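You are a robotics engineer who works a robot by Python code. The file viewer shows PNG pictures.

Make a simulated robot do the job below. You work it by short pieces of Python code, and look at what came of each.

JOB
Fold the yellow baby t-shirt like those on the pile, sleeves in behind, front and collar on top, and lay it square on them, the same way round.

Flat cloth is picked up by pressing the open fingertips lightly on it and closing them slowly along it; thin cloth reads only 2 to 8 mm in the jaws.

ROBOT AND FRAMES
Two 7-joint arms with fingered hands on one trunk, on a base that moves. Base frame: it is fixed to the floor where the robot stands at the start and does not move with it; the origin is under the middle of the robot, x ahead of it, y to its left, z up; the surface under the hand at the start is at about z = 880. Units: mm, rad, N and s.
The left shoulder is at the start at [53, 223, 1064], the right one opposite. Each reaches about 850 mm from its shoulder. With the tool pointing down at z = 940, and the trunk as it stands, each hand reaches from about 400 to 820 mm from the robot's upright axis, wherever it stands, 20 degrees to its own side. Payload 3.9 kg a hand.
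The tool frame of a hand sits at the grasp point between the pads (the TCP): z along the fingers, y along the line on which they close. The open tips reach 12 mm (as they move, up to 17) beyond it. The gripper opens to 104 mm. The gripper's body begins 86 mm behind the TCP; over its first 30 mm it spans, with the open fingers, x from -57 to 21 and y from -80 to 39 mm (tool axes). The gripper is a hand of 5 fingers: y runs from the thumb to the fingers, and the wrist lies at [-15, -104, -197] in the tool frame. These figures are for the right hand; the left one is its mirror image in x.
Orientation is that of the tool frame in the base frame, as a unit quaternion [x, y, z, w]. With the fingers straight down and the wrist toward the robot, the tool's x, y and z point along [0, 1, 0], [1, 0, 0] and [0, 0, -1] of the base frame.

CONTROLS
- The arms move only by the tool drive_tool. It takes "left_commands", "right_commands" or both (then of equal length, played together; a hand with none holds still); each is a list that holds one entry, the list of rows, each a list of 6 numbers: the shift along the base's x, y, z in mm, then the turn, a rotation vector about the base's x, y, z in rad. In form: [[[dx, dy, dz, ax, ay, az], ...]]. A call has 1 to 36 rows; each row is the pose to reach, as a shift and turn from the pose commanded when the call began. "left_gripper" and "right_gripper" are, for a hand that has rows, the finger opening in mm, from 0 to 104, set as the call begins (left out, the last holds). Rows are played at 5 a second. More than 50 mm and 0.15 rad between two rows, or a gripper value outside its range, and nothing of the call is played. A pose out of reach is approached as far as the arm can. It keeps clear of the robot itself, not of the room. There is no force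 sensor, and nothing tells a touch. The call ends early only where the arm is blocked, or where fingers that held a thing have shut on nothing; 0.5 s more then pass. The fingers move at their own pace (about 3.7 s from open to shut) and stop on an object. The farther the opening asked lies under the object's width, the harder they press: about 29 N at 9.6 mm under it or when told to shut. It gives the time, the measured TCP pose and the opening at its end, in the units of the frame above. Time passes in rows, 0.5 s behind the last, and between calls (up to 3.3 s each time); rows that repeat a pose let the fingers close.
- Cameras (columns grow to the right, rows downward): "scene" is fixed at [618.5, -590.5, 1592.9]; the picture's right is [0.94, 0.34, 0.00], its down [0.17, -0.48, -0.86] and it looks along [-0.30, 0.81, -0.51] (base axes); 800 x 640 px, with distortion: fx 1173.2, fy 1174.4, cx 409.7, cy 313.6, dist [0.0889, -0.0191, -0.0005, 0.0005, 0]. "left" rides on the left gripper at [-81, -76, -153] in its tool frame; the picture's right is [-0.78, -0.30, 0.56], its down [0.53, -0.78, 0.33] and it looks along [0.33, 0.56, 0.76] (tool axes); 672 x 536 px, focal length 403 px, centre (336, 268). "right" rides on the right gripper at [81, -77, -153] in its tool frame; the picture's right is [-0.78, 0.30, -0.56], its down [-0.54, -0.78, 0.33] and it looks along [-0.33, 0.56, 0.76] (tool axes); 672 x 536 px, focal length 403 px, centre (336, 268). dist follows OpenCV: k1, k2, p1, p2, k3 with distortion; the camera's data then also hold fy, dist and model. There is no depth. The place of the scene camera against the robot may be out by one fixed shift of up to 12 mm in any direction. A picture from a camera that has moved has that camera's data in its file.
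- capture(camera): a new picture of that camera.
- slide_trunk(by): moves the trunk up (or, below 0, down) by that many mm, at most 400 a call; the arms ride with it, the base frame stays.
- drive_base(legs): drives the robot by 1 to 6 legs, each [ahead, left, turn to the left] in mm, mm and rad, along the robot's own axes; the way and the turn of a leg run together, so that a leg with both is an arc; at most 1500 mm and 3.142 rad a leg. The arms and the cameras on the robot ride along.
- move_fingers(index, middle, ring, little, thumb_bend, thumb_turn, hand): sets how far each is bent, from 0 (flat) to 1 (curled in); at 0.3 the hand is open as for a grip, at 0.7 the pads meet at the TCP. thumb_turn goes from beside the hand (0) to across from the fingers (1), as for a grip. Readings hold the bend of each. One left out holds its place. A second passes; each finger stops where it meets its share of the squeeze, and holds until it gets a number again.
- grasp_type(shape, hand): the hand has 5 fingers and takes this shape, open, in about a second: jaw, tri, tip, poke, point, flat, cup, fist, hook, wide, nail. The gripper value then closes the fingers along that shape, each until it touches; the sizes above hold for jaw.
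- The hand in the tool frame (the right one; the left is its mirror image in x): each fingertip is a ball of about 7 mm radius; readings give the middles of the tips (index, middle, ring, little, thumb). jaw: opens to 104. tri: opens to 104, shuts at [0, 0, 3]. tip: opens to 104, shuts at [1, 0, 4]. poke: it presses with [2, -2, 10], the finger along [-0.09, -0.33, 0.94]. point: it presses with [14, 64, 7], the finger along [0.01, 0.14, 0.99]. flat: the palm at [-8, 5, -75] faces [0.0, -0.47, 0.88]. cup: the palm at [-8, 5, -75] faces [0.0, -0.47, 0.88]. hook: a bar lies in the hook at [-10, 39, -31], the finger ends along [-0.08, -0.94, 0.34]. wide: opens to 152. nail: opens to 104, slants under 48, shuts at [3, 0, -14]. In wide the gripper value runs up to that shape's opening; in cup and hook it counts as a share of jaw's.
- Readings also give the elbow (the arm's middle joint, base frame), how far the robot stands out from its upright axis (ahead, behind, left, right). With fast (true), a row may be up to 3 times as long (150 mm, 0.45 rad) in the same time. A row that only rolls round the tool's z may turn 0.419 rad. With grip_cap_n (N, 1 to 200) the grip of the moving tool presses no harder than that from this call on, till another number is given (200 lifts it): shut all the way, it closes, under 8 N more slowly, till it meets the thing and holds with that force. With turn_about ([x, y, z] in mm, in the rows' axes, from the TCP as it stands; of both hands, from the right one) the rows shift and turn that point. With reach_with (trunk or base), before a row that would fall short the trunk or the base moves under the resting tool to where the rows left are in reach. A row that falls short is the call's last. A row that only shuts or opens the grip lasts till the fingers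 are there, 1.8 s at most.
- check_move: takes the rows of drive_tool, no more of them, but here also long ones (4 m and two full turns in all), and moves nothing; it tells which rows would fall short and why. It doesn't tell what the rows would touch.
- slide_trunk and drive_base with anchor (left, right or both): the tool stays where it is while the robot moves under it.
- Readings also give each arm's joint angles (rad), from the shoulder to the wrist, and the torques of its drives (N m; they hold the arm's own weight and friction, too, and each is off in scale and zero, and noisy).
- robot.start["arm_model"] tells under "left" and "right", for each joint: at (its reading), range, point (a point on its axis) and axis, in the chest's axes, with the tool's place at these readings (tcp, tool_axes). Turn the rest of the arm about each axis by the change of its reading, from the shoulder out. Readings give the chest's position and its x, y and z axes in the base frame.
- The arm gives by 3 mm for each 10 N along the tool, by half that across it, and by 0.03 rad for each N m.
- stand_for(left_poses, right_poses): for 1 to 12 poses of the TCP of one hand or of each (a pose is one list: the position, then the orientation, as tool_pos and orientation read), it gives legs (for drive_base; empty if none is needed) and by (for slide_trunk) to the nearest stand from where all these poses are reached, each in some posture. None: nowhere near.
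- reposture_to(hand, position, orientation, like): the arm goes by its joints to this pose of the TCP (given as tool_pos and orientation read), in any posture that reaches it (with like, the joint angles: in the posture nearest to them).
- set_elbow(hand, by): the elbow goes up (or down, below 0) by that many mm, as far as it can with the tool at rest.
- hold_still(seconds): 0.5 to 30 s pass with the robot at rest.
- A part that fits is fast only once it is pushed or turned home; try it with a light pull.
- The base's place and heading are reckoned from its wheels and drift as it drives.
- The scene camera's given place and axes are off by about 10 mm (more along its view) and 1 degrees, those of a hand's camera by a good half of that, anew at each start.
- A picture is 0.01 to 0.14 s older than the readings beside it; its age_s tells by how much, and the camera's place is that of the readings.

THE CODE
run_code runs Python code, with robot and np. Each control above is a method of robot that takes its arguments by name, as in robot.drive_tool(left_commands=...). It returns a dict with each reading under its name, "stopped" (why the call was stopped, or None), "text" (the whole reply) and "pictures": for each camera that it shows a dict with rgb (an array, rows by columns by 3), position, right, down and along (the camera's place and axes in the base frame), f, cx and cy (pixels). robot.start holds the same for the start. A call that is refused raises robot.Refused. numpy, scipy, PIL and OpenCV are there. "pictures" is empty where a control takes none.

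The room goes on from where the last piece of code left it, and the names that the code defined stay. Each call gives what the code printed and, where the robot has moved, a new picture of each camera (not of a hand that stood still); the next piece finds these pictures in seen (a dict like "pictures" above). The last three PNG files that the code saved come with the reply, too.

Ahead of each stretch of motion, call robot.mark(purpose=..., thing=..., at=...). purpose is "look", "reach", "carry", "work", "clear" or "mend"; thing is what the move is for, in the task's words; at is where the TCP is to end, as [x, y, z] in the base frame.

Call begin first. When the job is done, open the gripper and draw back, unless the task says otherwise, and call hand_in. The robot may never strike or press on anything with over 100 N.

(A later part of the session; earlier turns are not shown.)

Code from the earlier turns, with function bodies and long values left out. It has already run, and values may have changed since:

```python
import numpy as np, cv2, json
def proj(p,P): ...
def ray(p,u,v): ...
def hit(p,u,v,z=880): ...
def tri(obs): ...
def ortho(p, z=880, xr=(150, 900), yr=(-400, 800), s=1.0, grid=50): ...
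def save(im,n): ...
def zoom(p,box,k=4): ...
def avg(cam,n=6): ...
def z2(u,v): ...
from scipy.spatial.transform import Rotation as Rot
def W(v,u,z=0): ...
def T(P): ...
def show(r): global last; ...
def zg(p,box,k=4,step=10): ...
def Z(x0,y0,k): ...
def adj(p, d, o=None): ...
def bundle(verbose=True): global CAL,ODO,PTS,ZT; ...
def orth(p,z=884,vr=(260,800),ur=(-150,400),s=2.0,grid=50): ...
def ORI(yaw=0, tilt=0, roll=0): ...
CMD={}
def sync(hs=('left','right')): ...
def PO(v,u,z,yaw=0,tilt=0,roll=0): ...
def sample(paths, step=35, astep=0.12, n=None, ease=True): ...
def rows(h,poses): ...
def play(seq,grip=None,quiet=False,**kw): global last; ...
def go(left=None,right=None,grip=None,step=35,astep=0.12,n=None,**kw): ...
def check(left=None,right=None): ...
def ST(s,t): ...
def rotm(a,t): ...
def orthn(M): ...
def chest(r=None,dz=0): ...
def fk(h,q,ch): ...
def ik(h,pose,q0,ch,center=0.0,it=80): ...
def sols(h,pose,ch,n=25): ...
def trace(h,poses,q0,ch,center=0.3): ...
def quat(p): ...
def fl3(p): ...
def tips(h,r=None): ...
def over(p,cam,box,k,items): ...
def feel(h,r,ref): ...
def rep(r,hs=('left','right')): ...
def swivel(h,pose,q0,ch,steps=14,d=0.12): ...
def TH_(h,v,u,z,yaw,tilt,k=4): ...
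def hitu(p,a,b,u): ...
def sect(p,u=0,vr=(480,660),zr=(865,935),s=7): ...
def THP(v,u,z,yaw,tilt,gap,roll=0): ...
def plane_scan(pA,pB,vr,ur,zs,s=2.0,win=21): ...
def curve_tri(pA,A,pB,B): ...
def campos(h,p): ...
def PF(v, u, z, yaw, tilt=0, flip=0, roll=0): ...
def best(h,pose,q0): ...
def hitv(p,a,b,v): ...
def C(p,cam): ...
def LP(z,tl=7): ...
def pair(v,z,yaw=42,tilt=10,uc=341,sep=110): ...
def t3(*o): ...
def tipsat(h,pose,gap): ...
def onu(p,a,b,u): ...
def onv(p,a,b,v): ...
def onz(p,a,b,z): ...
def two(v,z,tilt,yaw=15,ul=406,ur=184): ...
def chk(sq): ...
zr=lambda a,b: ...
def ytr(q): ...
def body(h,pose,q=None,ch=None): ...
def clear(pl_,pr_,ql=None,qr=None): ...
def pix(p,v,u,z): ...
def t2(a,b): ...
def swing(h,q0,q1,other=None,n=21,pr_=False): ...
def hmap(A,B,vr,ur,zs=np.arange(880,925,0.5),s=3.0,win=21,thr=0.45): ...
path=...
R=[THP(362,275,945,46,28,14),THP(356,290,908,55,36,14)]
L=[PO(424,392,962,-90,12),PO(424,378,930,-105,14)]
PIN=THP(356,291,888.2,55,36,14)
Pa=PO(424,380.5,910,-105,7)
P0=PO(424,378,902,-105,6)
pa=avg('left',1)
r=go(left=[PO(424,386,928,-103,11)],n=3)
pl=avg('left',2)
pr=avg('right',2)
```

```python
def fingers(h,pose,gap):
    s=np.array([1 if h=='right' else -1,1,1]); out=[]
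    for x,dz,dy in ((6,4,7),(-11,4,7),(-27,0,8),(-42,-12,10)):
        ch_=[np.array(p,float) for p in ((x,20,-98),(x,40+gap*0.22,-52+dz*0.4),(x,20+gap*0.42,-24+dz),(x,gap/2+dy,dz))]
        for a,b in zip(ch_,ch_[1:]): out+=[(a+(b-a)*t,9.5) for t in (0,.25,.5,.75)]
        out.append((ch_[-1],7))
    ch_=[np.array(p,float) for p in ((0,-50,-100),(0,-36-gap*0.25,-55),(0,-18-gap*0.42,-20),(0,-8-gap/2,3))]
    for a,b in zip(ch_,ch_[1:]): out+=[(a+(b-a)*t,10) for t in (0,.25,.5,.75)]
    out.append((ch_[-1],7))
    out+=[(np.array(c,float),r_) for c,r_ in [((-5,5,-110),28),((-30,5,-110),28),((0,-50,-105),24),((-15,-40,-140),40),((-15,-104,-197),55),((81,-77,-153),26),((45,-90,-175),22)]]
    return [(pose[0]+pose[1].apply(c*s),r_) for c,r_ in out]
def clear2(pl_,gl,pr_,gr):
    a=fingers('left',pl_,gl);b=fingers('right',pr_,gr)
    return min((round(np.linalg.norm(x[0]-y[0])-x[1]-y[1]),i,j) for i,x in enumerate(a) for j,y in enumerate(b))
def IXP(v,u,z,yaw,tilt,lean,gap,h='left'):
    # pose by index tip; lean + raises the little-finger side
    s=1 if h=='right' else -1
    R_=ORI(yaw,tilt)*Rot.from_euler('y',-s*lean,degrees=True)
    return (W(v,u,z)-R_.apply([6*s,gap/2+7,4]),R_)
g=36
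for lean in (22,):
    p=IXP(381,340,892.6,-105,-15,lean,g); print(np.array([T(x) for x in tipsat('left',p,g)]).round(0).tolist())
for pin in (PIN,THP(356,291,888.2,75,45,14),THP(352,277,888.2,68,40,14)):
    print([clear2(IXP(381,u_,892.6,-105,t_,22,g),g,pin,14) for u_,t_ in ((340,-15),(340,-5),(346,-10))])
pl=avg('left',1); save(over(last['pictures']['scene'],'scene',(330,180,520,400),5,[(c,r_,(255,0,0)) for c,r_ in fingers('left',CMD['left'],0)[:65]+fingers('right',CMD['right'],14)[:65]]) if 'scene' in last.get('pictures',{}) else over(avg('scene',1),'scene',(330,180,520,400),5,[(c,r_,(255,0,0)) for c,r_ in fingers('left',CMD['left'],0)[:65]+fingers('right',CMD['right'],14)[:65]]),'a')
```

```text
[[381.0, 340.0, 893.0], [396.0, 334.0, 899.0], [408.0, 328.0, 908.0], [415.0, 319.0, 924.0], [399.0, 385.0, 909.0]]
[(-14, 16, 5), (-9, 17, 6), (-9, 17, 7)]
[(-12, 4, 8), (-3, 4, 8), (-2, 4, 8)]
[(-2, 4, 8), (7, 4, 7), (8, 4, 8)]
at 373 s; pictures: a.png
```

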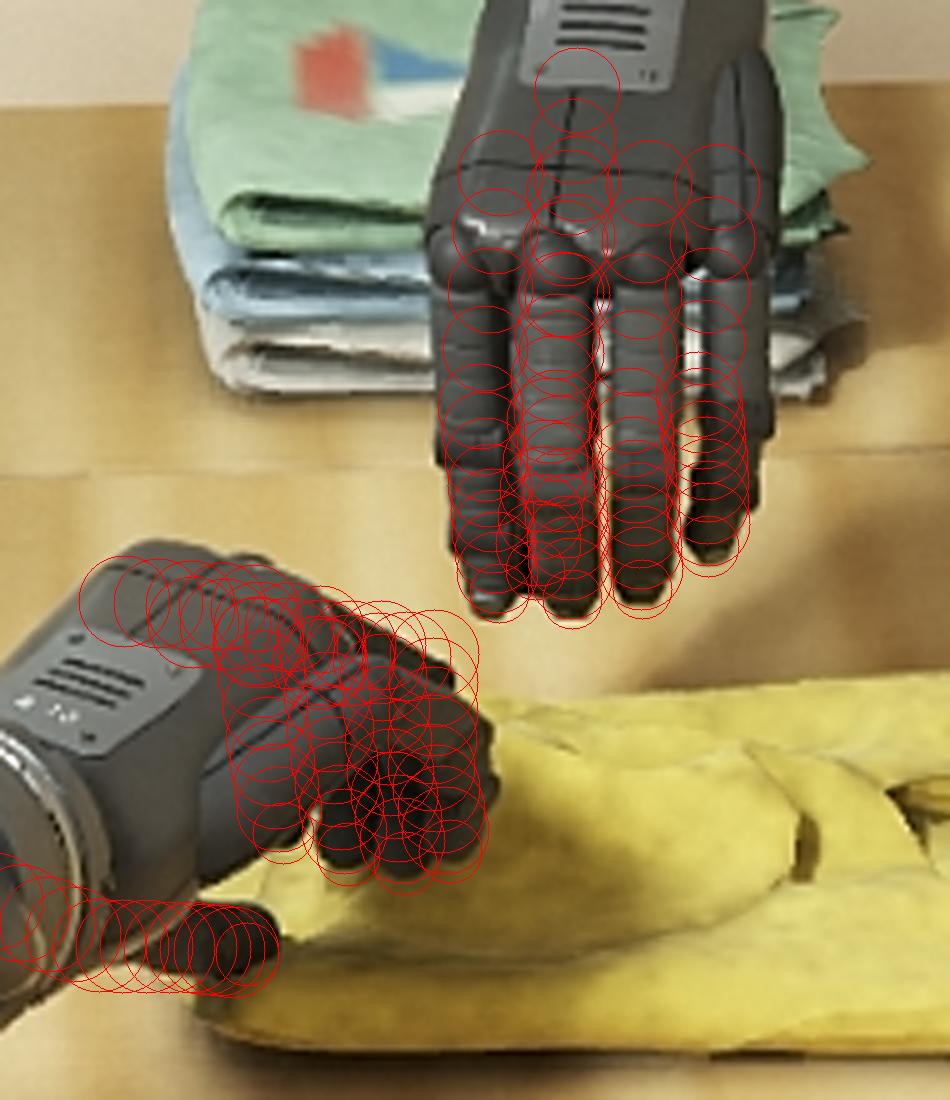

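```python
g=36
PIN=THP(353,274,888.0,68,42,14)
R=[THP(356,289,902,58,37,14),THP(354,277,903,66,41,14),PIN,PIN]
L=[IXP(410,372,925,-104,6,6,g),IXP(392,358,920,-105,-2,15,g),IXP(382,346,906,-105,-8,22,g),IXP(380,344,892.8,-105,-8,22,g)]
print([clear2(a,g,b,14) for a,b in zip(L,R)])
L2=[IXP(381,362,892.8,-105,-14,22,g),IXP(382,385,892.8,-105,-18,22,g),IXP(383,404,892.8,-105,-18,22,g)]
print([(T(c).round().astype(int).tolist(),r_) for c,r_ in body('right',PIN)[0][2:]])
if chk({'left':L+L2,'right':R+[PIN]*3}):
    r=go(left=L,right=R,grip={'left':g},step=14); rep(r)
    pl=avg('left',2);pr=avg('right',2)
    save(np.hstack([zoom(pl,(240,220,520,480),3),zoom(pr,(160,170,440,430),3)]),'a')
```

```text
[(48, 4, 4), (32, 4, 6), (17, 4, 6), (12, 4, 8)]
[([350, 226, 979], 42), ([335, 230, 910], 14), ([316, 183, 938], 25), ([324, 162, 978], 42), ([292, 83, 977], 55), ([222, 165, 962], 26), ([246, 129, 970], 22), ([259, 37, 1000], 50), ([227, -8, 1024], 50), ([194, -54, 1047], 50), ([162, -99, 1071], 50), ([129, -145, 1094], 50)]
t 374.5 stopped None
left vuz [389.96 365.73 901.5 ] gap 36.7 q [0.978, 0.045, 0.185, -0.08] elbow [ 274.62  749.58 1110.  ] j [1.379, 0.579, -1.539, 1.948, 1.292, -0.944, -0.581]
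right vuz [356.32 281.72 900.7 ] gap 13.5 q [0.005, 0.934, 0.358, 0.001] elbow [ 130.61 -142.38 1099.  ] j [1.147, 1.112, -1.717, 2.033, 0.417, 0.255, 0.646]
left err [-0.16 -0.33 -0.68] 0.003 rows 7
right err [-0.11 -0.76  0.43] 0.005 rows 7
left z 901.5 cmd 902.2 F [-3.96  3.75  5.17] dt [-1.55 -1.48 -0.37 -1.1  -0.6   0.33 -0.05] gap 36.7 tips [[-6.5, 24.5, 3.6], [11.0, 24.6, 3.6], [0.1, -27.1, 3.4]]
right z 900.7 cmd 900.3 F [-1.85 -1.67  2.1 ] dt [ 0.68 -0.49 -0.96 -0.77  0.21 -0.4   0.02] gap 13.5 tips [[6.2, 13.8, 3.6], [-10.7, 14.0, 3.7], [-0.2, -13.1, 4.0]]
at 375 s; pictures: scene, right, left, a.png
```

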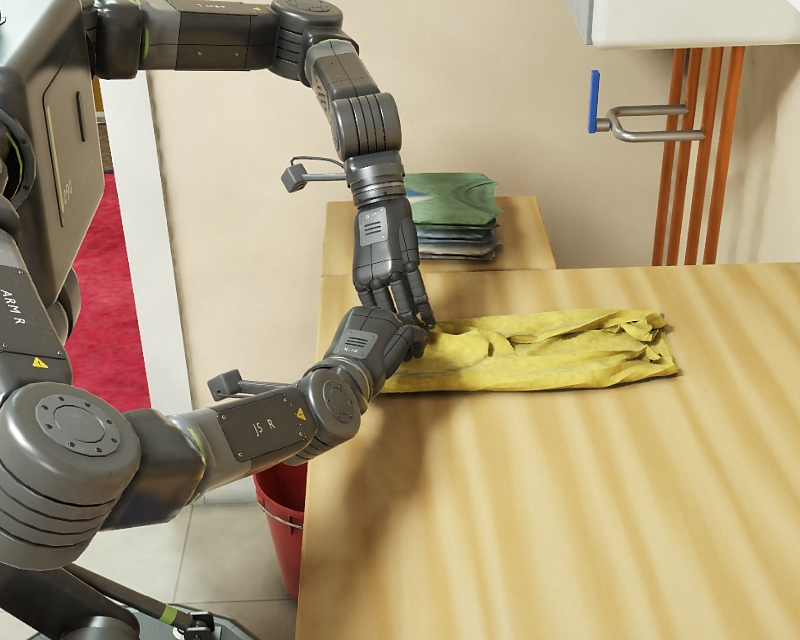

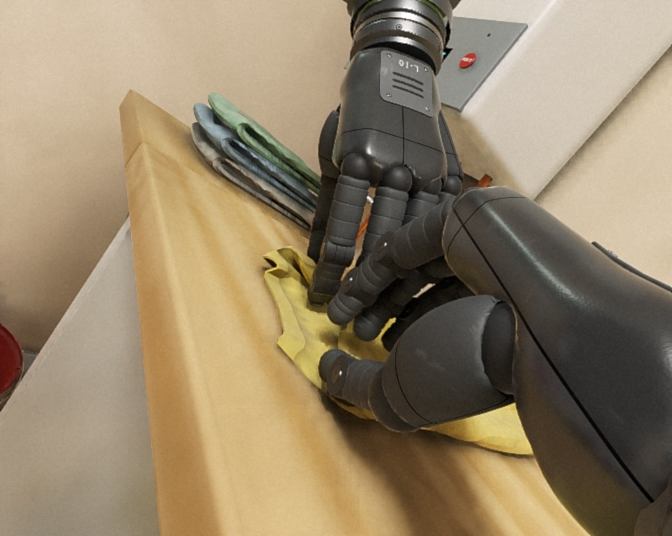

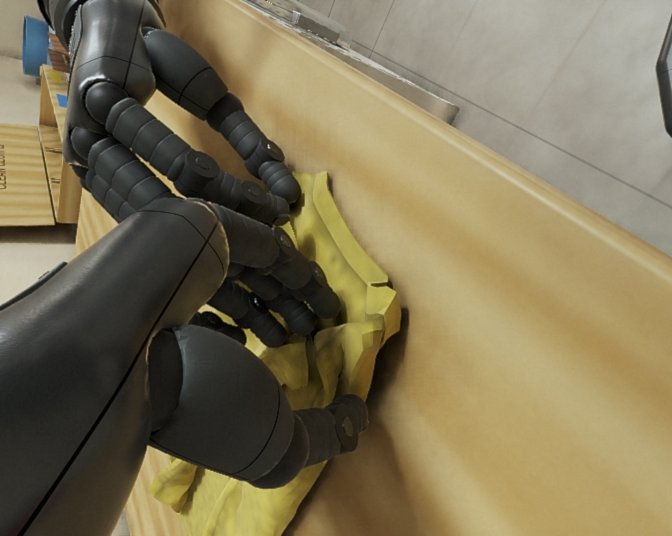

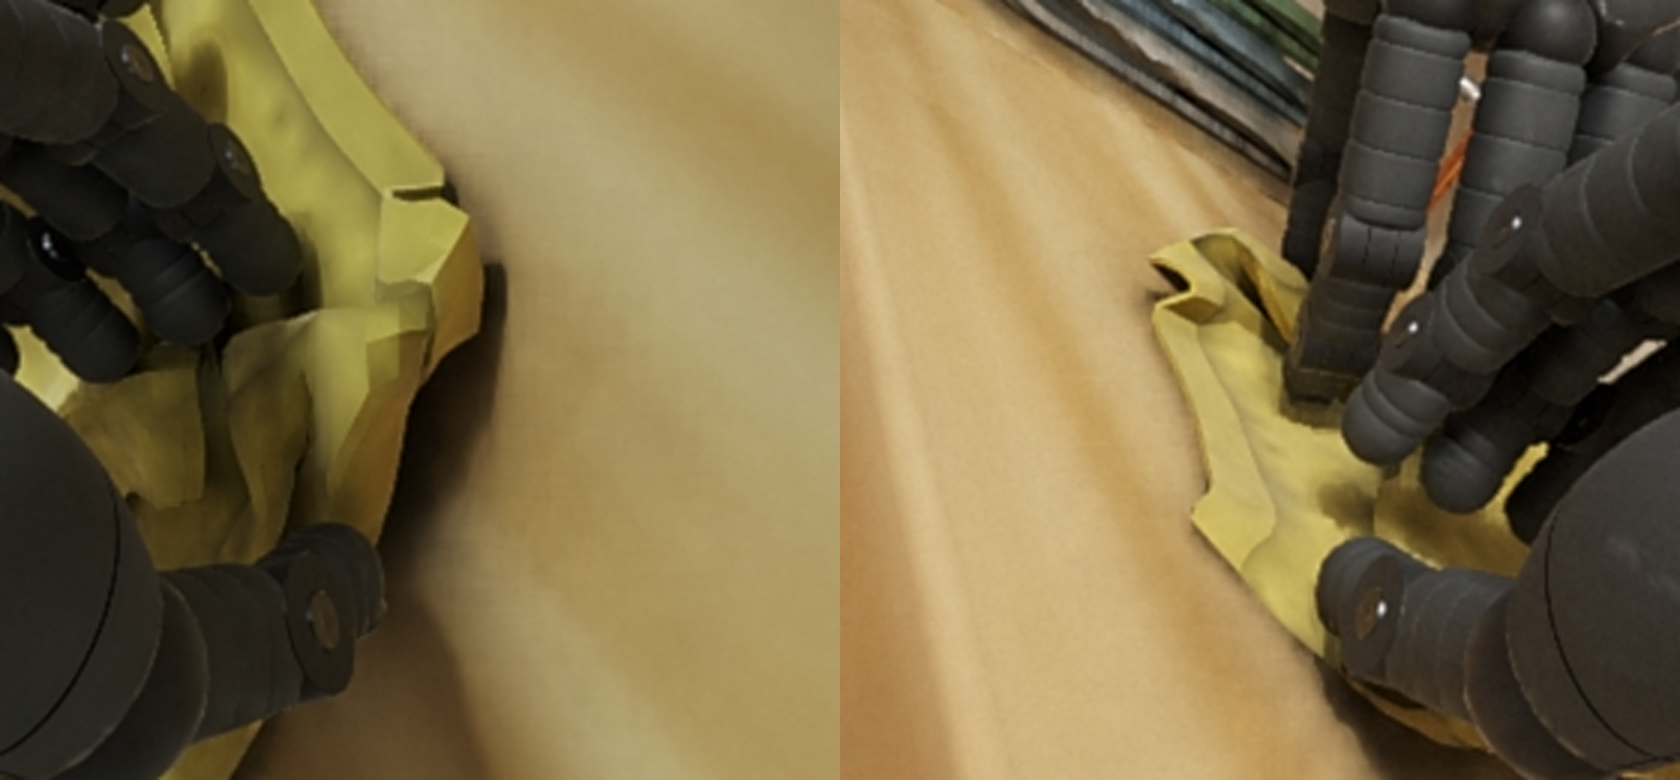

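```python
PIN=THP(353,274,886.8,68,42,14)
L2=[IXP(380,347,893.8,-105,-9,22,g),IXP(381,364,893.8,-105,-14,22,g),IXP(382,385,893.8,-105,-18,22,g),IXP(383,403,893.8,-105,-18,22,g)]
r=go(left=L2,right=[PIN]*4,step=10); rep(r)
pl=avg('left',2);pr=avg('right',2)
save(np.hstack([zoom(pl,(240,200,520,480),3),zoom(pr,(160,150,440,430),3)]),'a')
```

```text
t 376.5 stopped None
left vuz [392.31 422.48 906.9 ] gap 37.0 q [0.97, 0.028, 0.178, -0.164] elbow [ 265.67  770.36 1130.  ] j [1.445, 0.656, -1.571, 2.011, 1.281, -1.079, -0.607]
right vuz [356.67 282.33 901.3 ] gap 14.6 q [0.005, 0.933, 0.359, 0.001] elbow [ 130.61 -142.38 1099.  ] j [1.147, 1.11, -1.716, 2.032, 0.417, 0.257, 0.646]
left err [-0.29 -0.65 -0.29] 0.003 rows 7
right err [ 0.24 -0.14  2.23] 0.005 rows 7
left z 906.9 cmd 907.2 F [-4.3   0.8   5.18] dt [-1.72 -0.81 -0.59 -1.46 -0.75 -0.08  0.02] gap 37.0 tips [[-6.1, 25.7, 3.9], [11.0, 24.6, 3.6], [0.1, -27.1, 3.4]]
right z 901.3 cmd 899.1 F [-1.61 -1.3   5.19] dt [-0.43 -0.18 -2.28 -1.53  0.05 -0.93 -0.04] gap 14.6 tips [[6.2, 13.8, 3.6], [-10.7, 14.0, 3.7], [-0.2, -13.8, 2.5]]
at 376 s; pictures: scene, left, a.png
```

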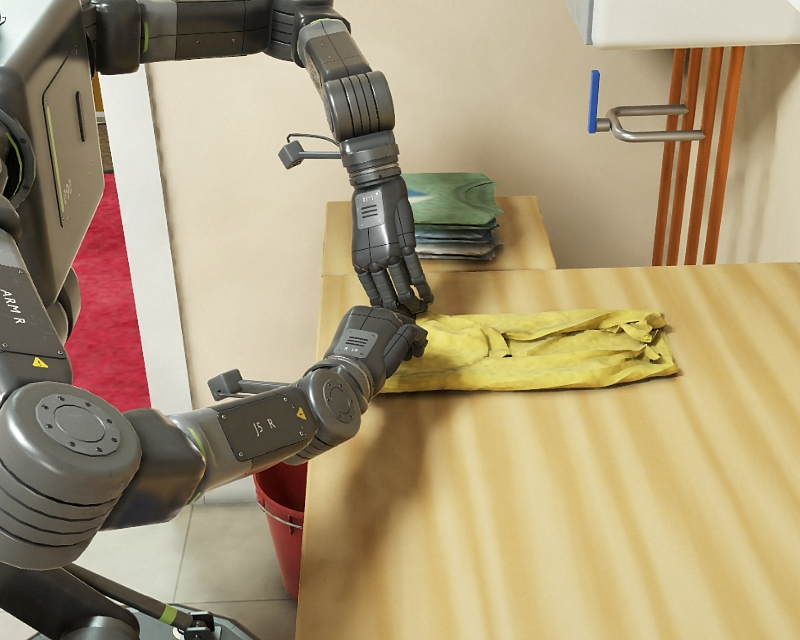

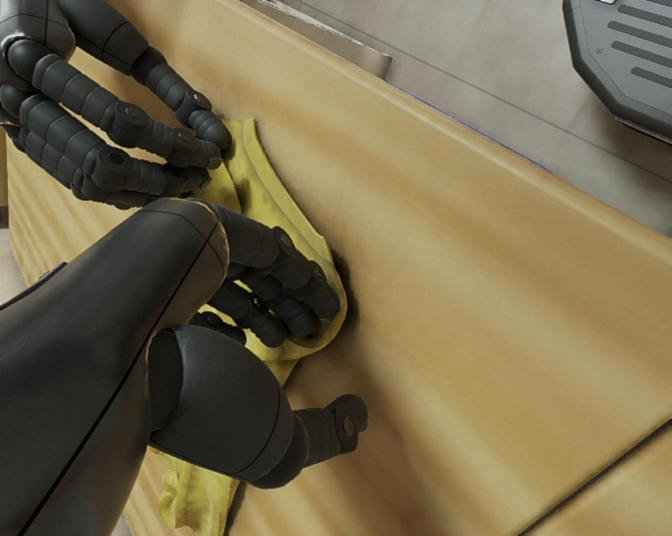

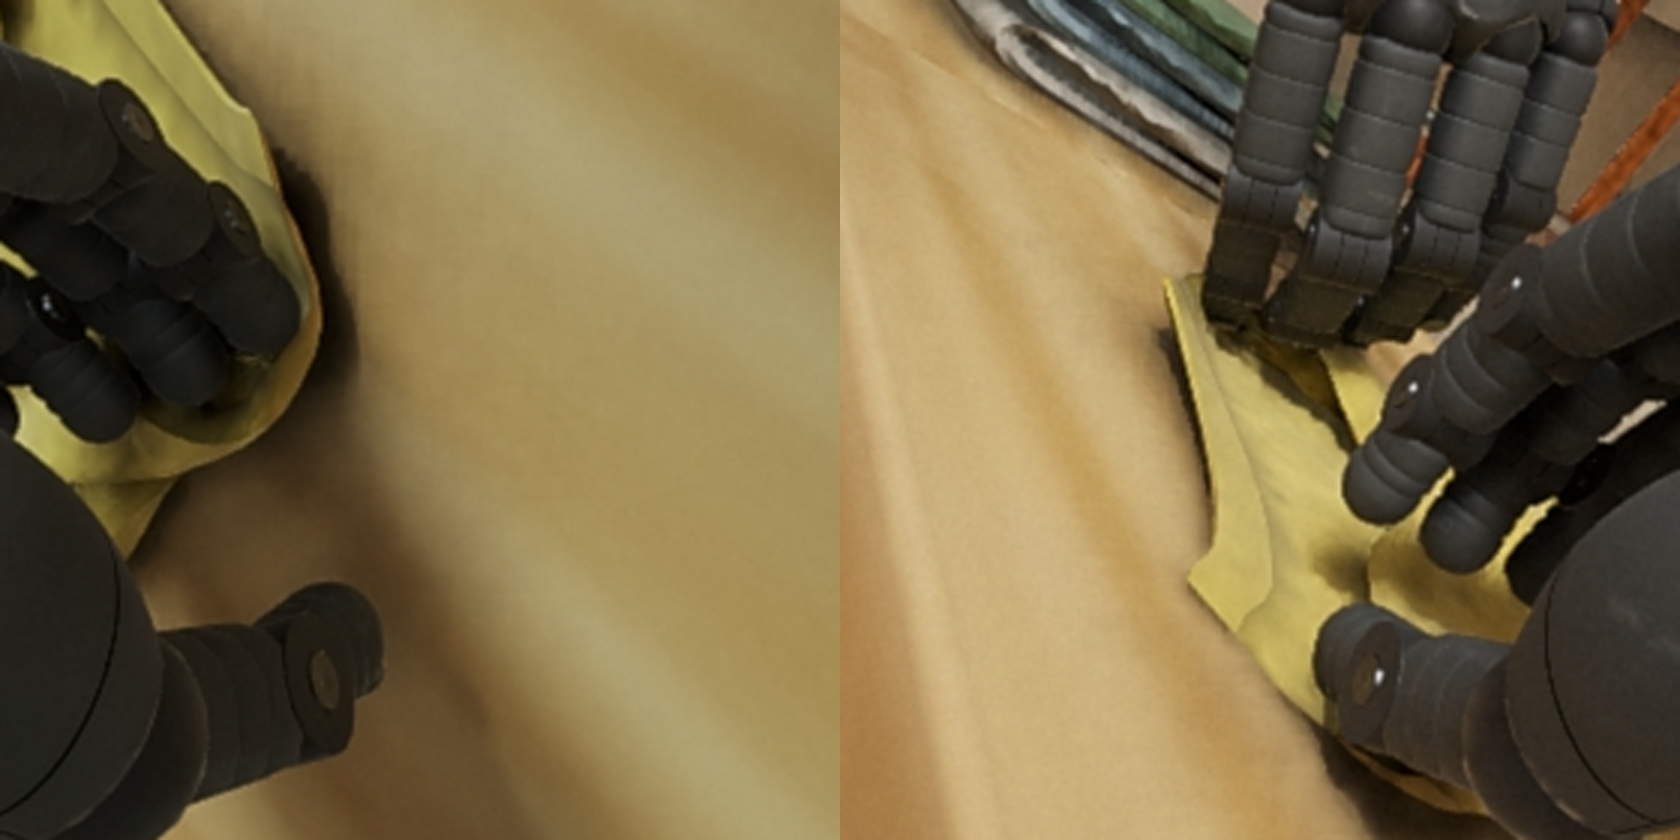

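```python
ps=avg('scene',3)
save(np.hstack([orth(C(pl,'left'),888,(300,720),(220,460),2.4),orth(C(ps,'scene'),892,(300,720),(220,460),2.4)]),'a')
save(zoom(ps,(350,270,700,440),4),'b')
```

```text
at 376 s; pictures: a.png, b.png
```

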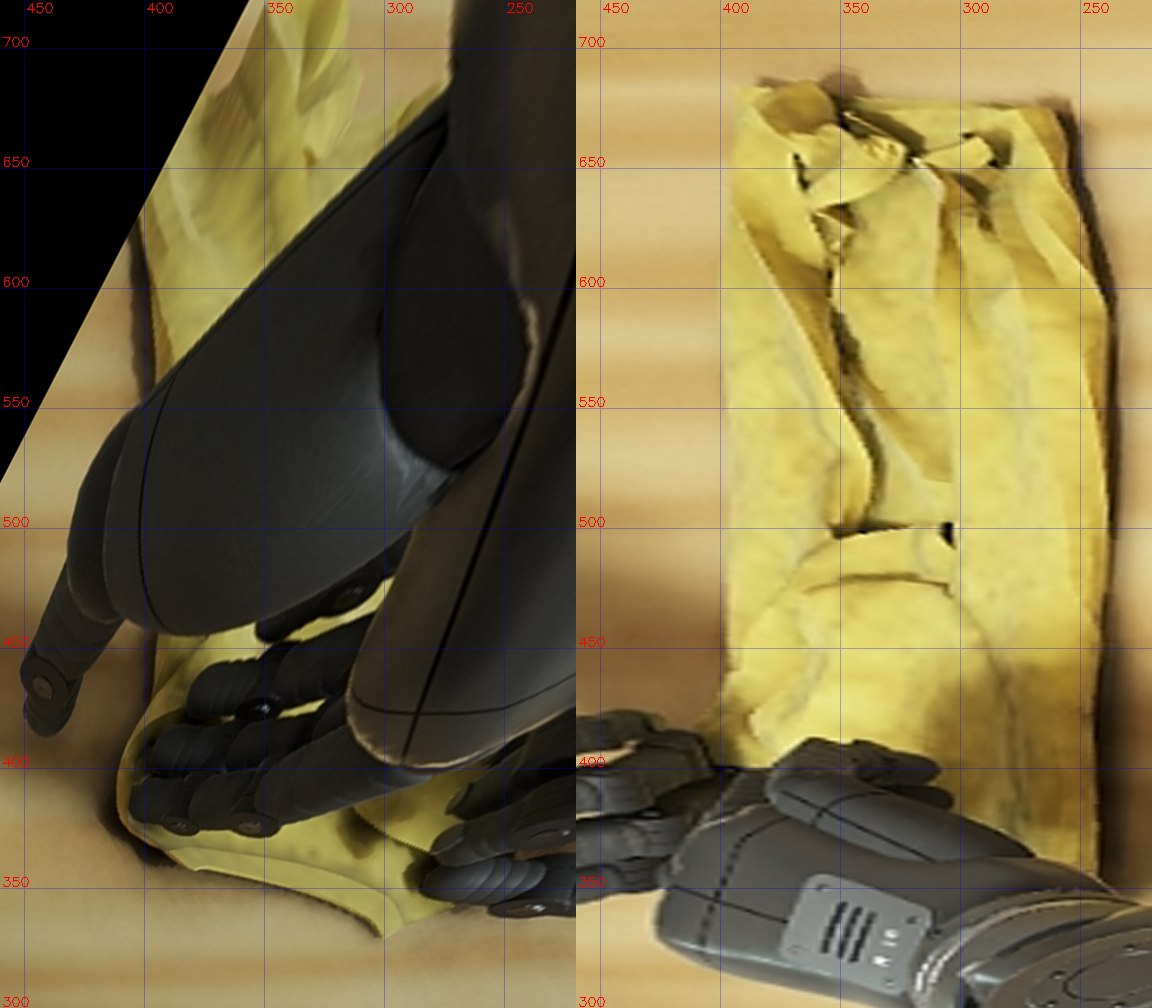

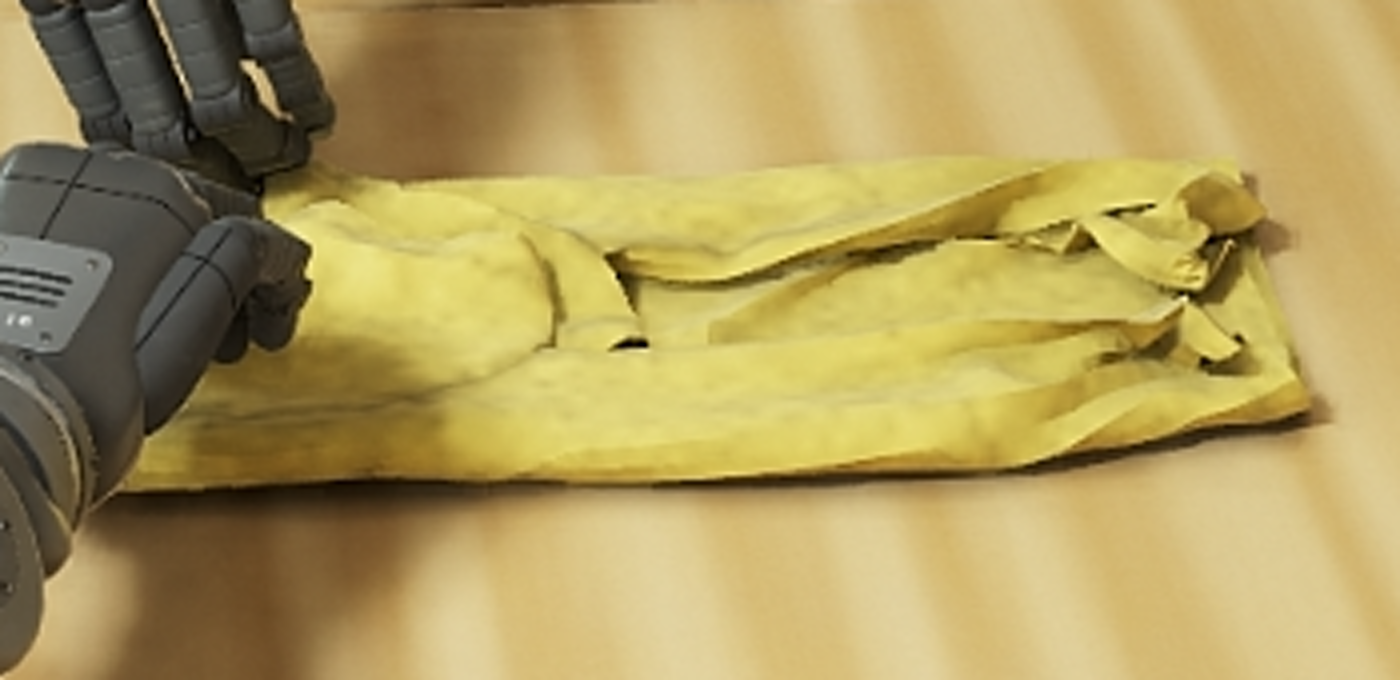

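```python
L3=[IXP(384,394,893.5,-105,-12,22,g),IXP(384,392,888.6,-105,-10,22,g)]
r=go(left=L3,n=3,quiet=True); print(T(tips('left')[0]),r['left_tool_pos'][2]-CMD['left'][0][2])
L4=[IXP(363,394,888.6,-105,-10,22,g)]
r=go(left=L4,n=3,quiet=True); print(T(tips('left')[0]),r['left_tool_pos'][2]-CMD['left'][0][2])
robot.mark(purpose='clear',thing="yellow t-shirt's collar end",at=fl3(W(430,400,990)))
L=[IXP(360,388,912,-104,-8,20,g),PO(385,410,965,-85,2),PO(420,410,995,-58,8)]
R=[THP(353,272,912,66,40,14),PO(375,262,965,52,26),PO(420,250,995,38,12)]
print([clear2(a,g,b,14) for a,b in zip(L,R)])
if chk({'left':L,'right':R}):
    r=go(left=L,right=R,grip={'left':26,'right':26},step=28)
    ps=avg('scene',2);pl=avg('left',2);pr=avg('right',2)
    save(np.hstack([orth(C(pl,'left'),890,(300,720),(220,460),2.4),orth(C(pr,'right'),890,(300,720),(220,460),2.4)]),'a')
    save(zoom(ps,(350,270,700,440),4),'b')
```

```text
[383.63 393.91 889.48] 0.39291129939351777
[363.09 393.7  889.1 ] 0.6929112993933586
[(49, 30, 7), (66, 4, 5), (79, 4, 4)]
t 381.8 stopped None
left vuz [420.47 410.2  995.  ] gap 27.0 q [0.89, 0.451, 0.033, 0.062] elbow [ 241.09  805.97 1145.  ] j [1.48, 0.791, -1.412, 2.012, 1.319, -0.904, 0.274]
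right vuz [420.27 250.13 995.  ] gap 26.7 q [0.26, 0.96, 0.1, 0.029] elbow [ 184.04 -116.29 1220.  ] j [1.873, 0.962, -1.911, 2.185, 1.004, -0.702, 0.855]
left err [0.47 0.2  0.  ] 0.003 rows 11
right err [0.27 0.13 0.  ] 0.004 rows 11
at 382 s; pictures: scene, right, left, a.png, b.png
```

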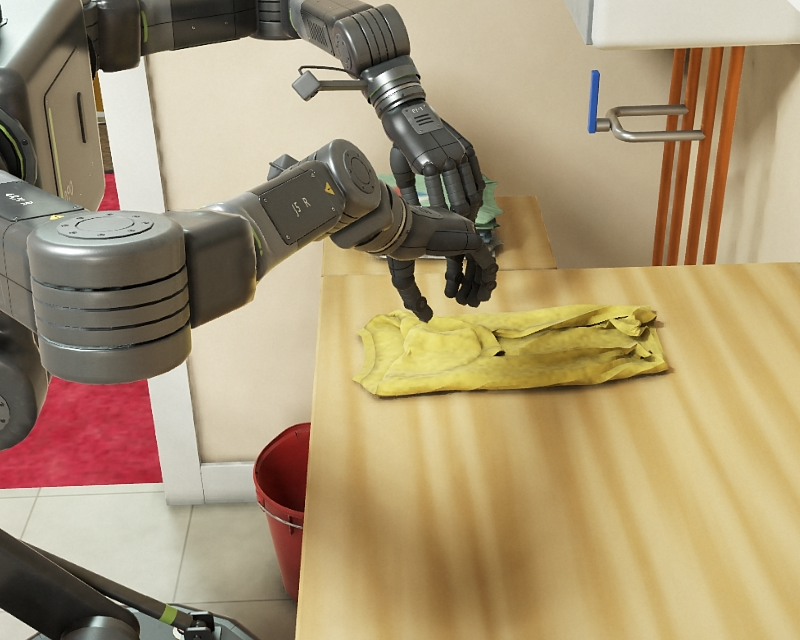

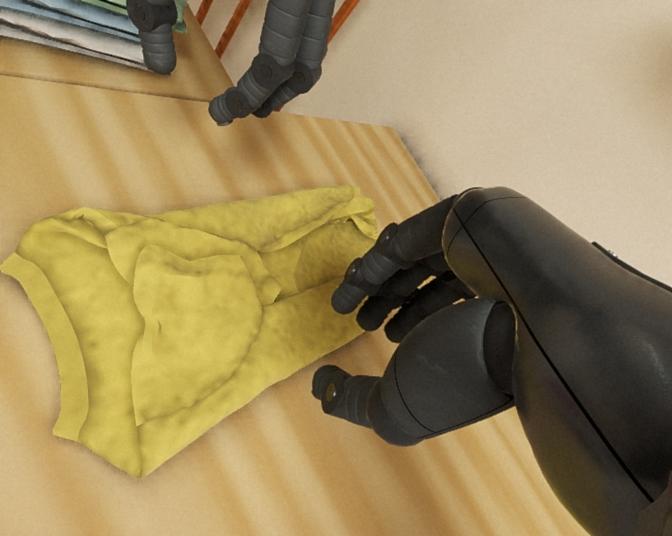

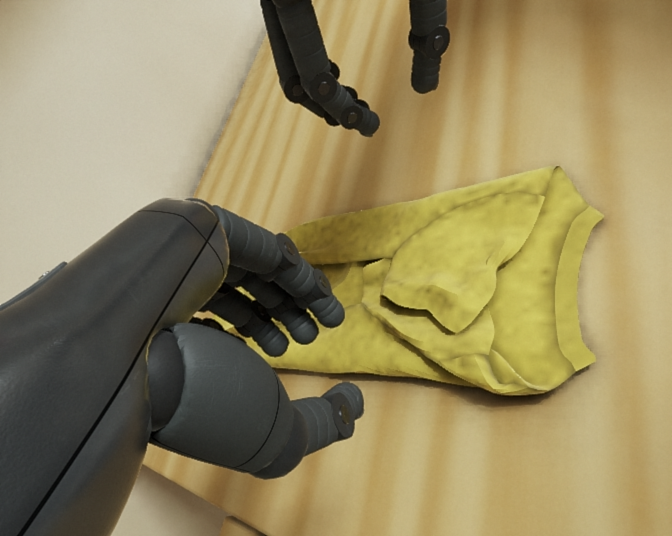

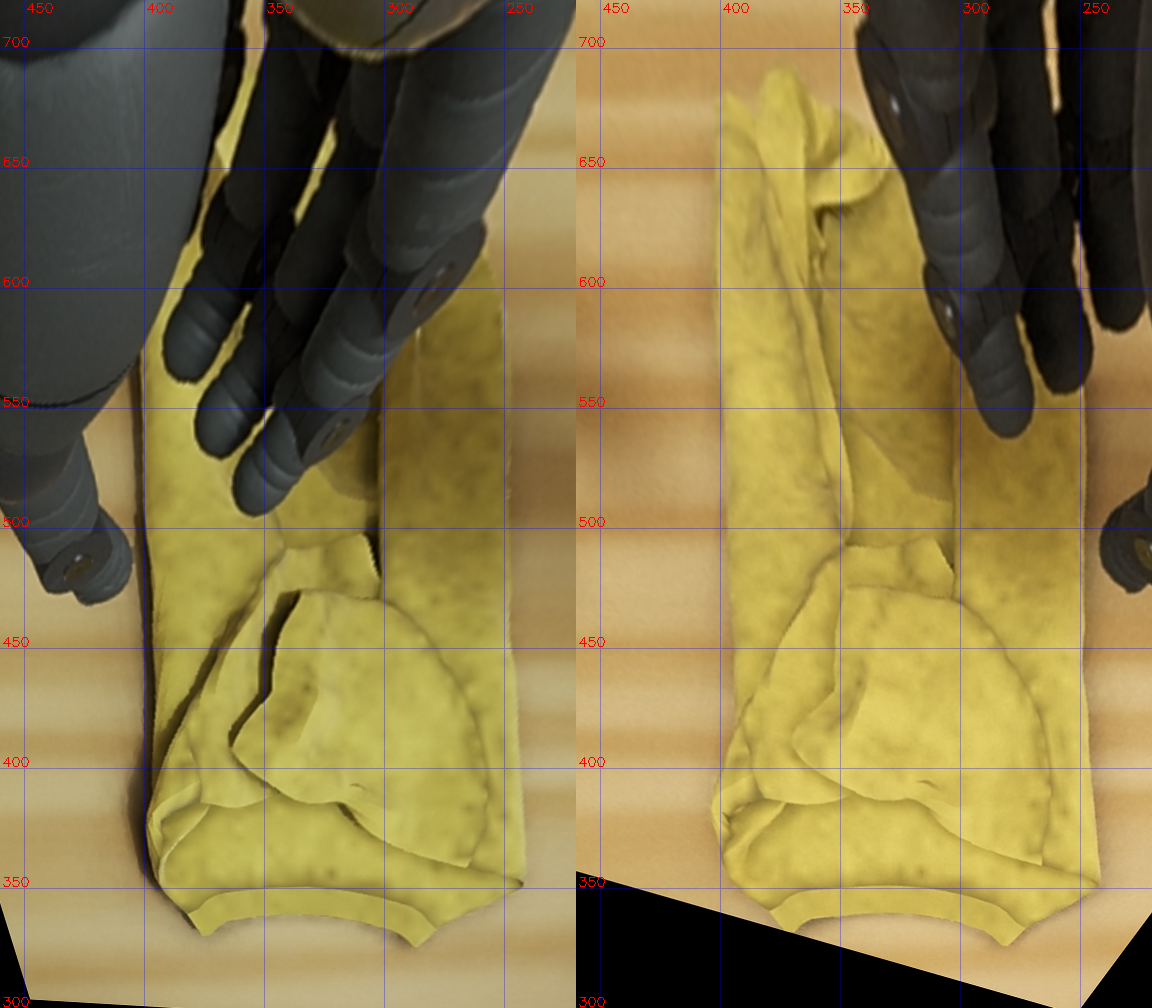

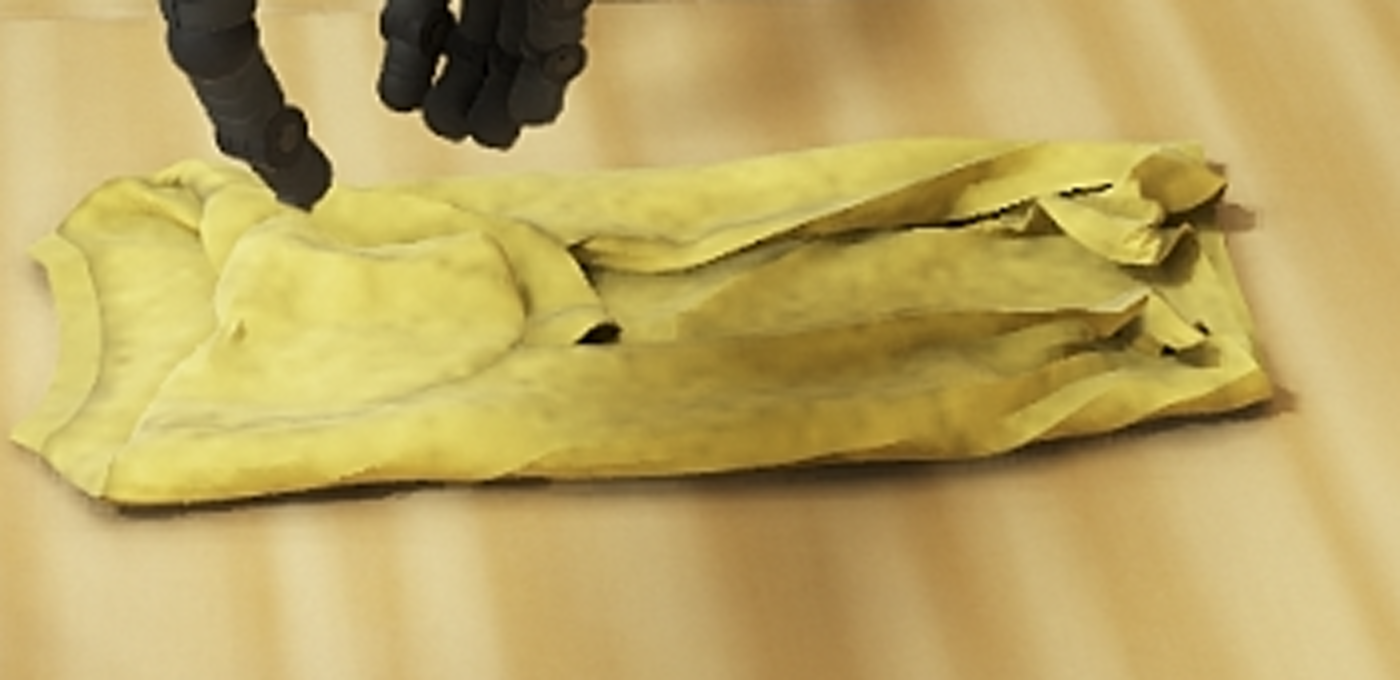

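```python
def PL(h,v,u,z,yaw,tilt,lean):
    s=1 if h=='right' else -1
    return (W(v,u,z),ORI(yaw,tilt)*Rot.from_euler('y',-s*lean,degrees=True))
def sym(v,z,yaw,tilt,lean,uc=338,sep=108,dv=0): return PL('left',v+dv,uc+sep/2,z,-yaw,tilt,lean),PL('right',v-dv,uc-sep/2,z,yaw,tilt,lean)
for yaw,tilt,lean in [(78,12,20),(70,10,14),(60,10,10),(70,6,18)]:
    a,b=sym(655,895,yaw,tilt,lean)
    print(yaw,tilt,lean,clear2(a,26,b,26),clear(a,b))
    print('   ',np.array([T(x) for x in tipsat('left',a,26)]).round(0).tolist())
for yaw,tilt,lean in [(78,12,40),(70,20,36),(60,30,25),(60,20,30),(50,35,20)]:
    a,b=sym(350,912,yaw,tilt,lean,uc=325)
    print(yaw,tilt,lean,clear2(a,30,b,30),clear(a,b),[(T(c).round().astype(int).tolist(),r_) for c,r_ in body('right',b)[0][6:8]], 'zax',T(b[1].apply([0,0,1])).round(2))
```

```text
78 12 20 (10, 4, 4) clear 2 (L1,R1) errL 0 errR 0 mL 0.67 mR 0.75 j4 0.84 0.82
    [[655.0, 371.0, 893.0], [671.0, 375.0, 899.0], [684.0, 379.0, 908.0], [693.0, 383.0, 925.0], [652.0, 412.0, 888.0]]
70 10 14 (8, 4, 4) clear 3 (L1,R1) errL 0 errR 0 mL 0.65 mR 0.72 j4 0.81 0.80
    [[657.0, 371.0, 893.0], [673.0, 377.0, 897.0], [686.0, 383.0, 905.0], [697.0, 387.0, 920.0], [649.0, 411.0, 888.0]]
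60 10 10 (11, 4, 4) clear 10 (L1,R1) errL 0 errR 0 mL 0.66 mR 0.75 j4 0.87 0.87
    [[661.0, 372.0, 894.0], [675.0, 380.0, 896.0], [688.0, 388.0, 903.0], [699.0, 395.0, 918.0], [645.0, 410.0, 888.0]]
70 6 18 (-2, 4, 4) clear -6 (L1,R1) errL 0 errR 0 mL 0.65 mR 0.74 j4 0.87 0.88
    [[658.0, 371.0, 891.0], [673.0, 377.0, 897.0], [686.0, 382.0, 905.0], [696.0, 385.0, 922.0], [649.0, 412.0, 890.0]]
78 12 40 (-1, 4, 4) clear -7 (L1,R1) errL 0 errR 0 mL 0.11 mR 0.06 j4 2.40 2.45 [([209, 163, 1047], 55), ([175, 217, 960], 26)] zax [ 0.66  0.02 -0.75]
70 20 36 (7, 4, 4) clear 7 (L1,R1) errL 0 errR 0 mL 0.11 mR 0.06 j4 2.41 2.46 [([199, 161, 1034], 55), ([170, 232, 957], 26)] zax [ 0.65  0.06 -0.76]
60 30 25 (30, 4, 4) clear 31 (L1,R1) errL 0 errR 0 mL 0.12 mR 0.08 j4 2.40 2.43 [([198, 148, 1020], 55), ([171, 237, 964], 26)] zax [ 0.59  0.18 -0.78]
60 20 30 (7, 4, 4) clear 10 (L1,R1) errL 0 errR 0 mL 0.10 mR 0.04 j4 2.41 2.48 [([197, 176, 1044], 55), ([171, 254, 972], 26)] zax [ 0.58  0.01 -0.81]
50 35 20 (41, 4, 4) clear 44 (L1,R1) errL 0 errR 0 mL 0.11 mR 0.07 j4 2.40 2.44 [([184, 156, 1008], 55), ([168, 254, 963], 26)] zax [ 0.61  0.19 -0.77]
at 382 s; pictures: none, as the robot has not moved
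```

```python
wp=[sym(540,995,54,11,5,uc=335,sep=140),sym(652,950,60,13,10,uc=338,sep=116)]
L=[w[0] for w in wp];R=[w[1] for w in wp]
sq=sample({'left':L,'right':R},step=38)
print([clear2(a,28,b,28)[0] for a,b in zip(sq['left'],sq['right'])])
if chk(sq):
    robot.mark(purpose='reach',thing="yellow t-shirt's hem corners",at=fl3(W(655,284,895)))
    r=play(sq,{'left':28,'right':28})
    ps=avg('scene',2);pl=avg('left',3);pr=avg('right',3)
    A=C(pl,'left');B=C(pr,'right');S=C(ps,'scene')
    zz,sc,col=hmap(A,B,(570,700),(240,430),s=4,win=27)
    save(np.vstack([np.hstack([orth(A,892,(570,700),(240,430),4),orth(B,892,(570,700),(240,430),4)]),np.hstack([col,orth(S,892,(570,700),(240,430),4)])]),'a')
```

```text
[75, 67, 59, 51, 43, 35, 27, 23]
t 383.8 stopped None
left vuz [652.17 396.35 949.8 ] gap 28.6 q [0.887, 0.44, 0.125, 0.064] elbow [ 305.01  677.21 1113.  ] j [1.4, 0.342, -1.33, 0.993, 1.58, -0.745, -0.565]
right vuz [652.65 280.46 949.3 ] gap 28.1 q [0.08, 0.987, 0.105, 0.093] elbow [ 293.73   24.1  1151.  ] j [1.538, 0.422, -1.63, 0.983, 1.986, -0.641, -0.771]
left err [ 0.17  0.35 -0.2 ] 0.004 rows 8
right err [ 0.65  0.46 -0.7 ] 0.005 rows 8
at 384 s; pictures: scene, right, left, a.png
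```

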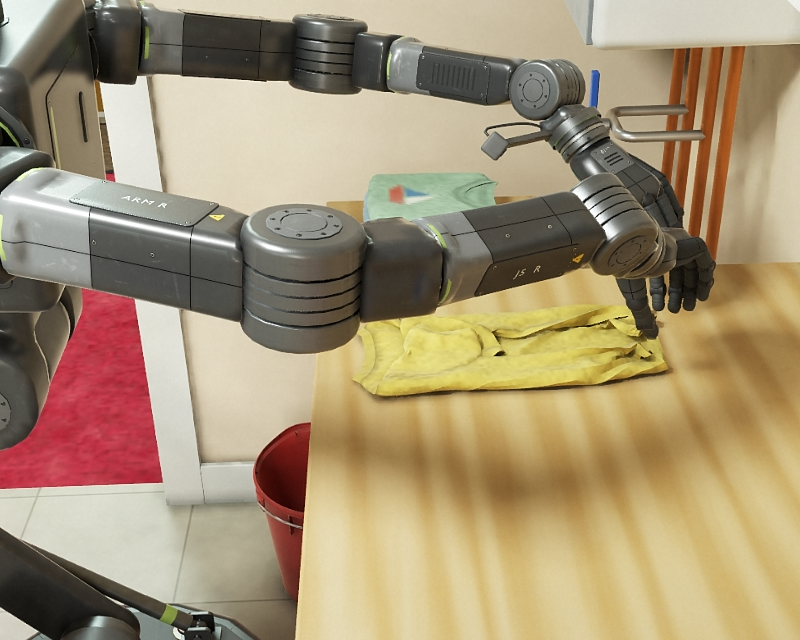

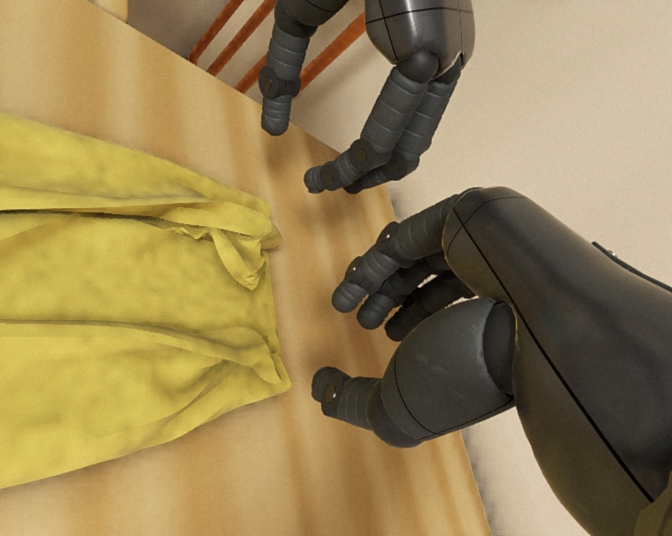

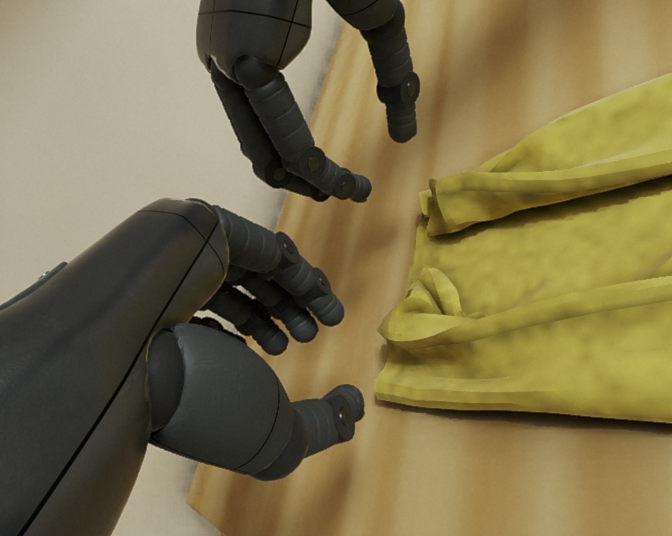

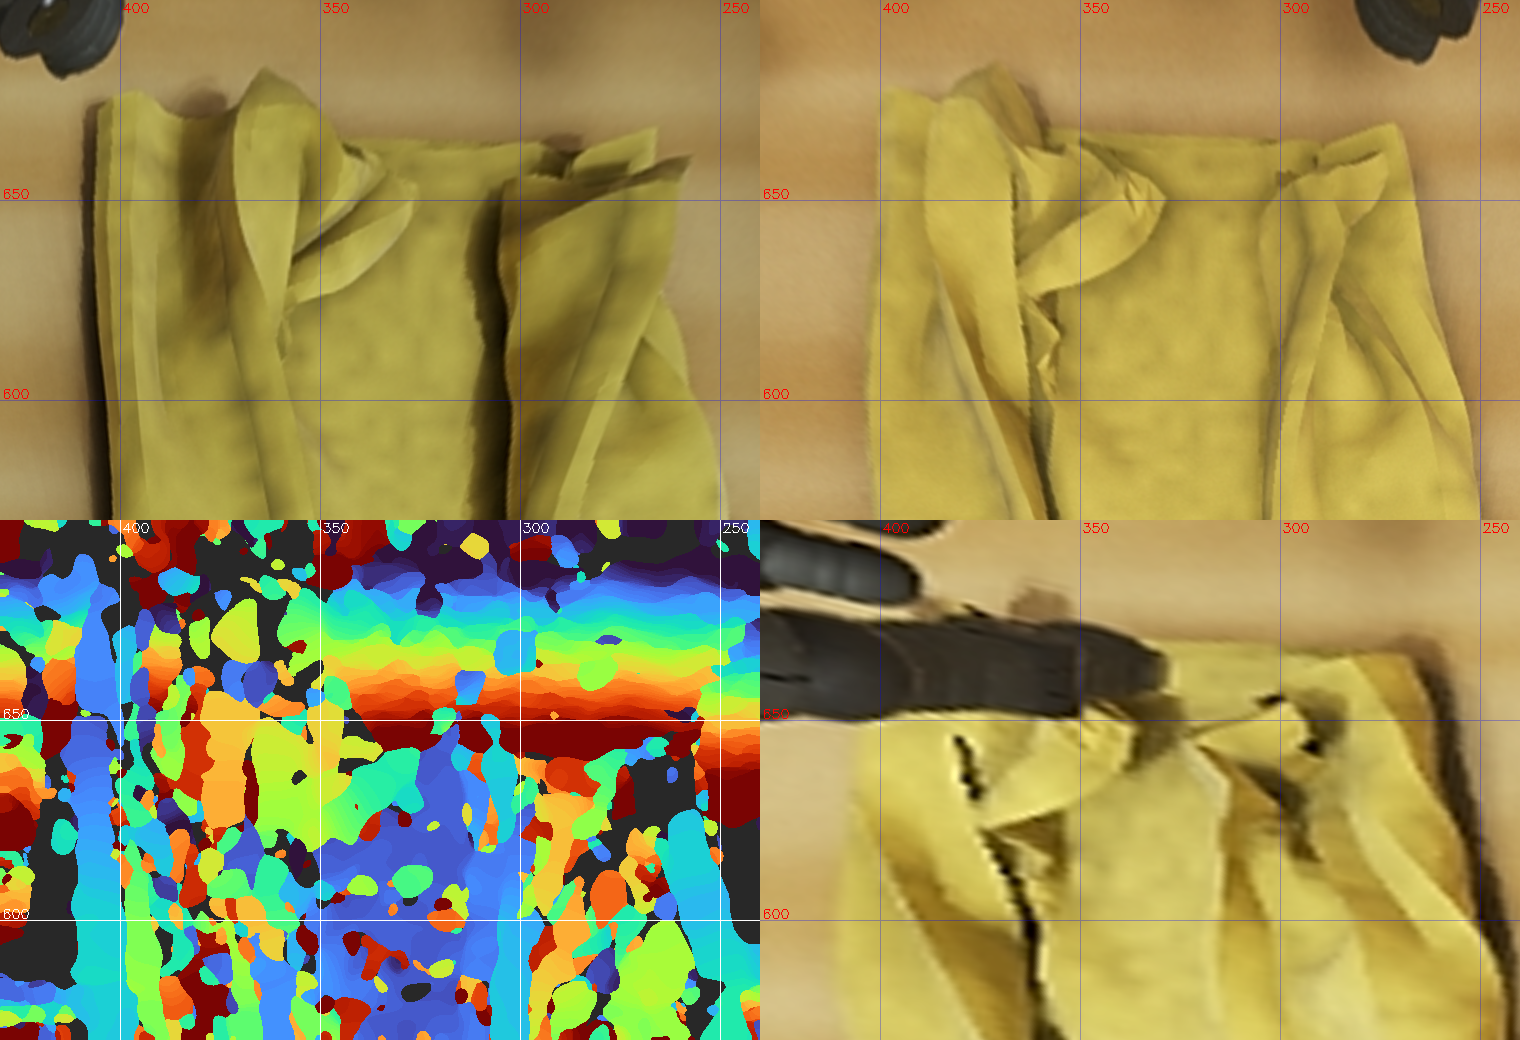

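```python
Lp=PL('left',661,397,895.2,-60,7,10); Rp=PL('right',653,274.5,895.2,60,7,10)
for h,p in (('left',Lp),('right',Rp)): print(h,np.array([T(x) for x in tipsat(h,p,28)]).round(1).tolist())
print(clear2(Lp,28,Rp,28))
La=PL('left',661,398,916,-60,8,10); Ra=PL('right',653,273.5,916,60,8,10)
if chk({'left':[La,Lp],'right':[Ra,Rp]}):
    r=go(left=[La],right=[Ra],n=3,quiet=True); REF=r
    r=go(left=[Lp],right=[Rp],n=3); rep(r)
    pl=avg('left',1);pr=avg('right',1)
    save(np.hstack([zoom(pl,(260,250,460,450),4),zoom(pr,(212,250,412,450),4)]),'a')
```

```text
left [[667.2, 375.8, 892.8], [681.5, 384.5, 895.7], [694.7, 391.9, 902.5], [705.8, 398.0, 917.1], [650.7, 415.9, 889.6]]
right [[659.2, 295.7, 892.8], [673.5, 287.0, 895.7], [686.7, 279.6, 902.5], [697.8, 273.5, 917.1], [642.7, 255.6, 889.6]]
(21, 4, 4)
t 386.8 stopped None
left vuz [660.69 396.4  896.1 ] gap 26.2 q [0.893, 0.437, 0.107, 0.015] elbow [ 310.47  639.53 1099.  ] j [1.361, 0.223, -1.34, 0.785, 1.571, -0.777, -0.675]
right vuz [653.94 274.24 895.4 ] gap 28.1 q [0.077, 0.991, 0.056, 0.094] elbow [ 299.81   47.51 1133.  ] j [1.487, 0.346, -1.679, 0.857, 1.981, -0.661, -0.822]
left err [-0.31 -0.6   0.9 ] 0.006 rows 3
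right err [ 0.94 -0.26  0.2 ] 0.007 rows 3
left z 896.1 cmd 895.2 F [0.93 0.23 2.39] dt [-1.82 -0.51 -0.74 -0.34  0.04 -0.44 -0.02] gap 26.2 tips [[-6.1, 20.7, 3.9], [11.0, 21.0, 4.1], [0.5, -21.6, 2.9]]
right z 895.4 cmd 895.2 F [ 0.12 -0.67  1.86] dt [-1.56 -0.13 -0.52  0.12  0.08 -0.19 -0.04] gap 28.1 tips [[6.0, 21.4, 4.2], [-11.0, 21.3, 4.5], [-0.3, -21.3, 2.2]]
at 387 s; pictures: scene, right, left, a.png
```

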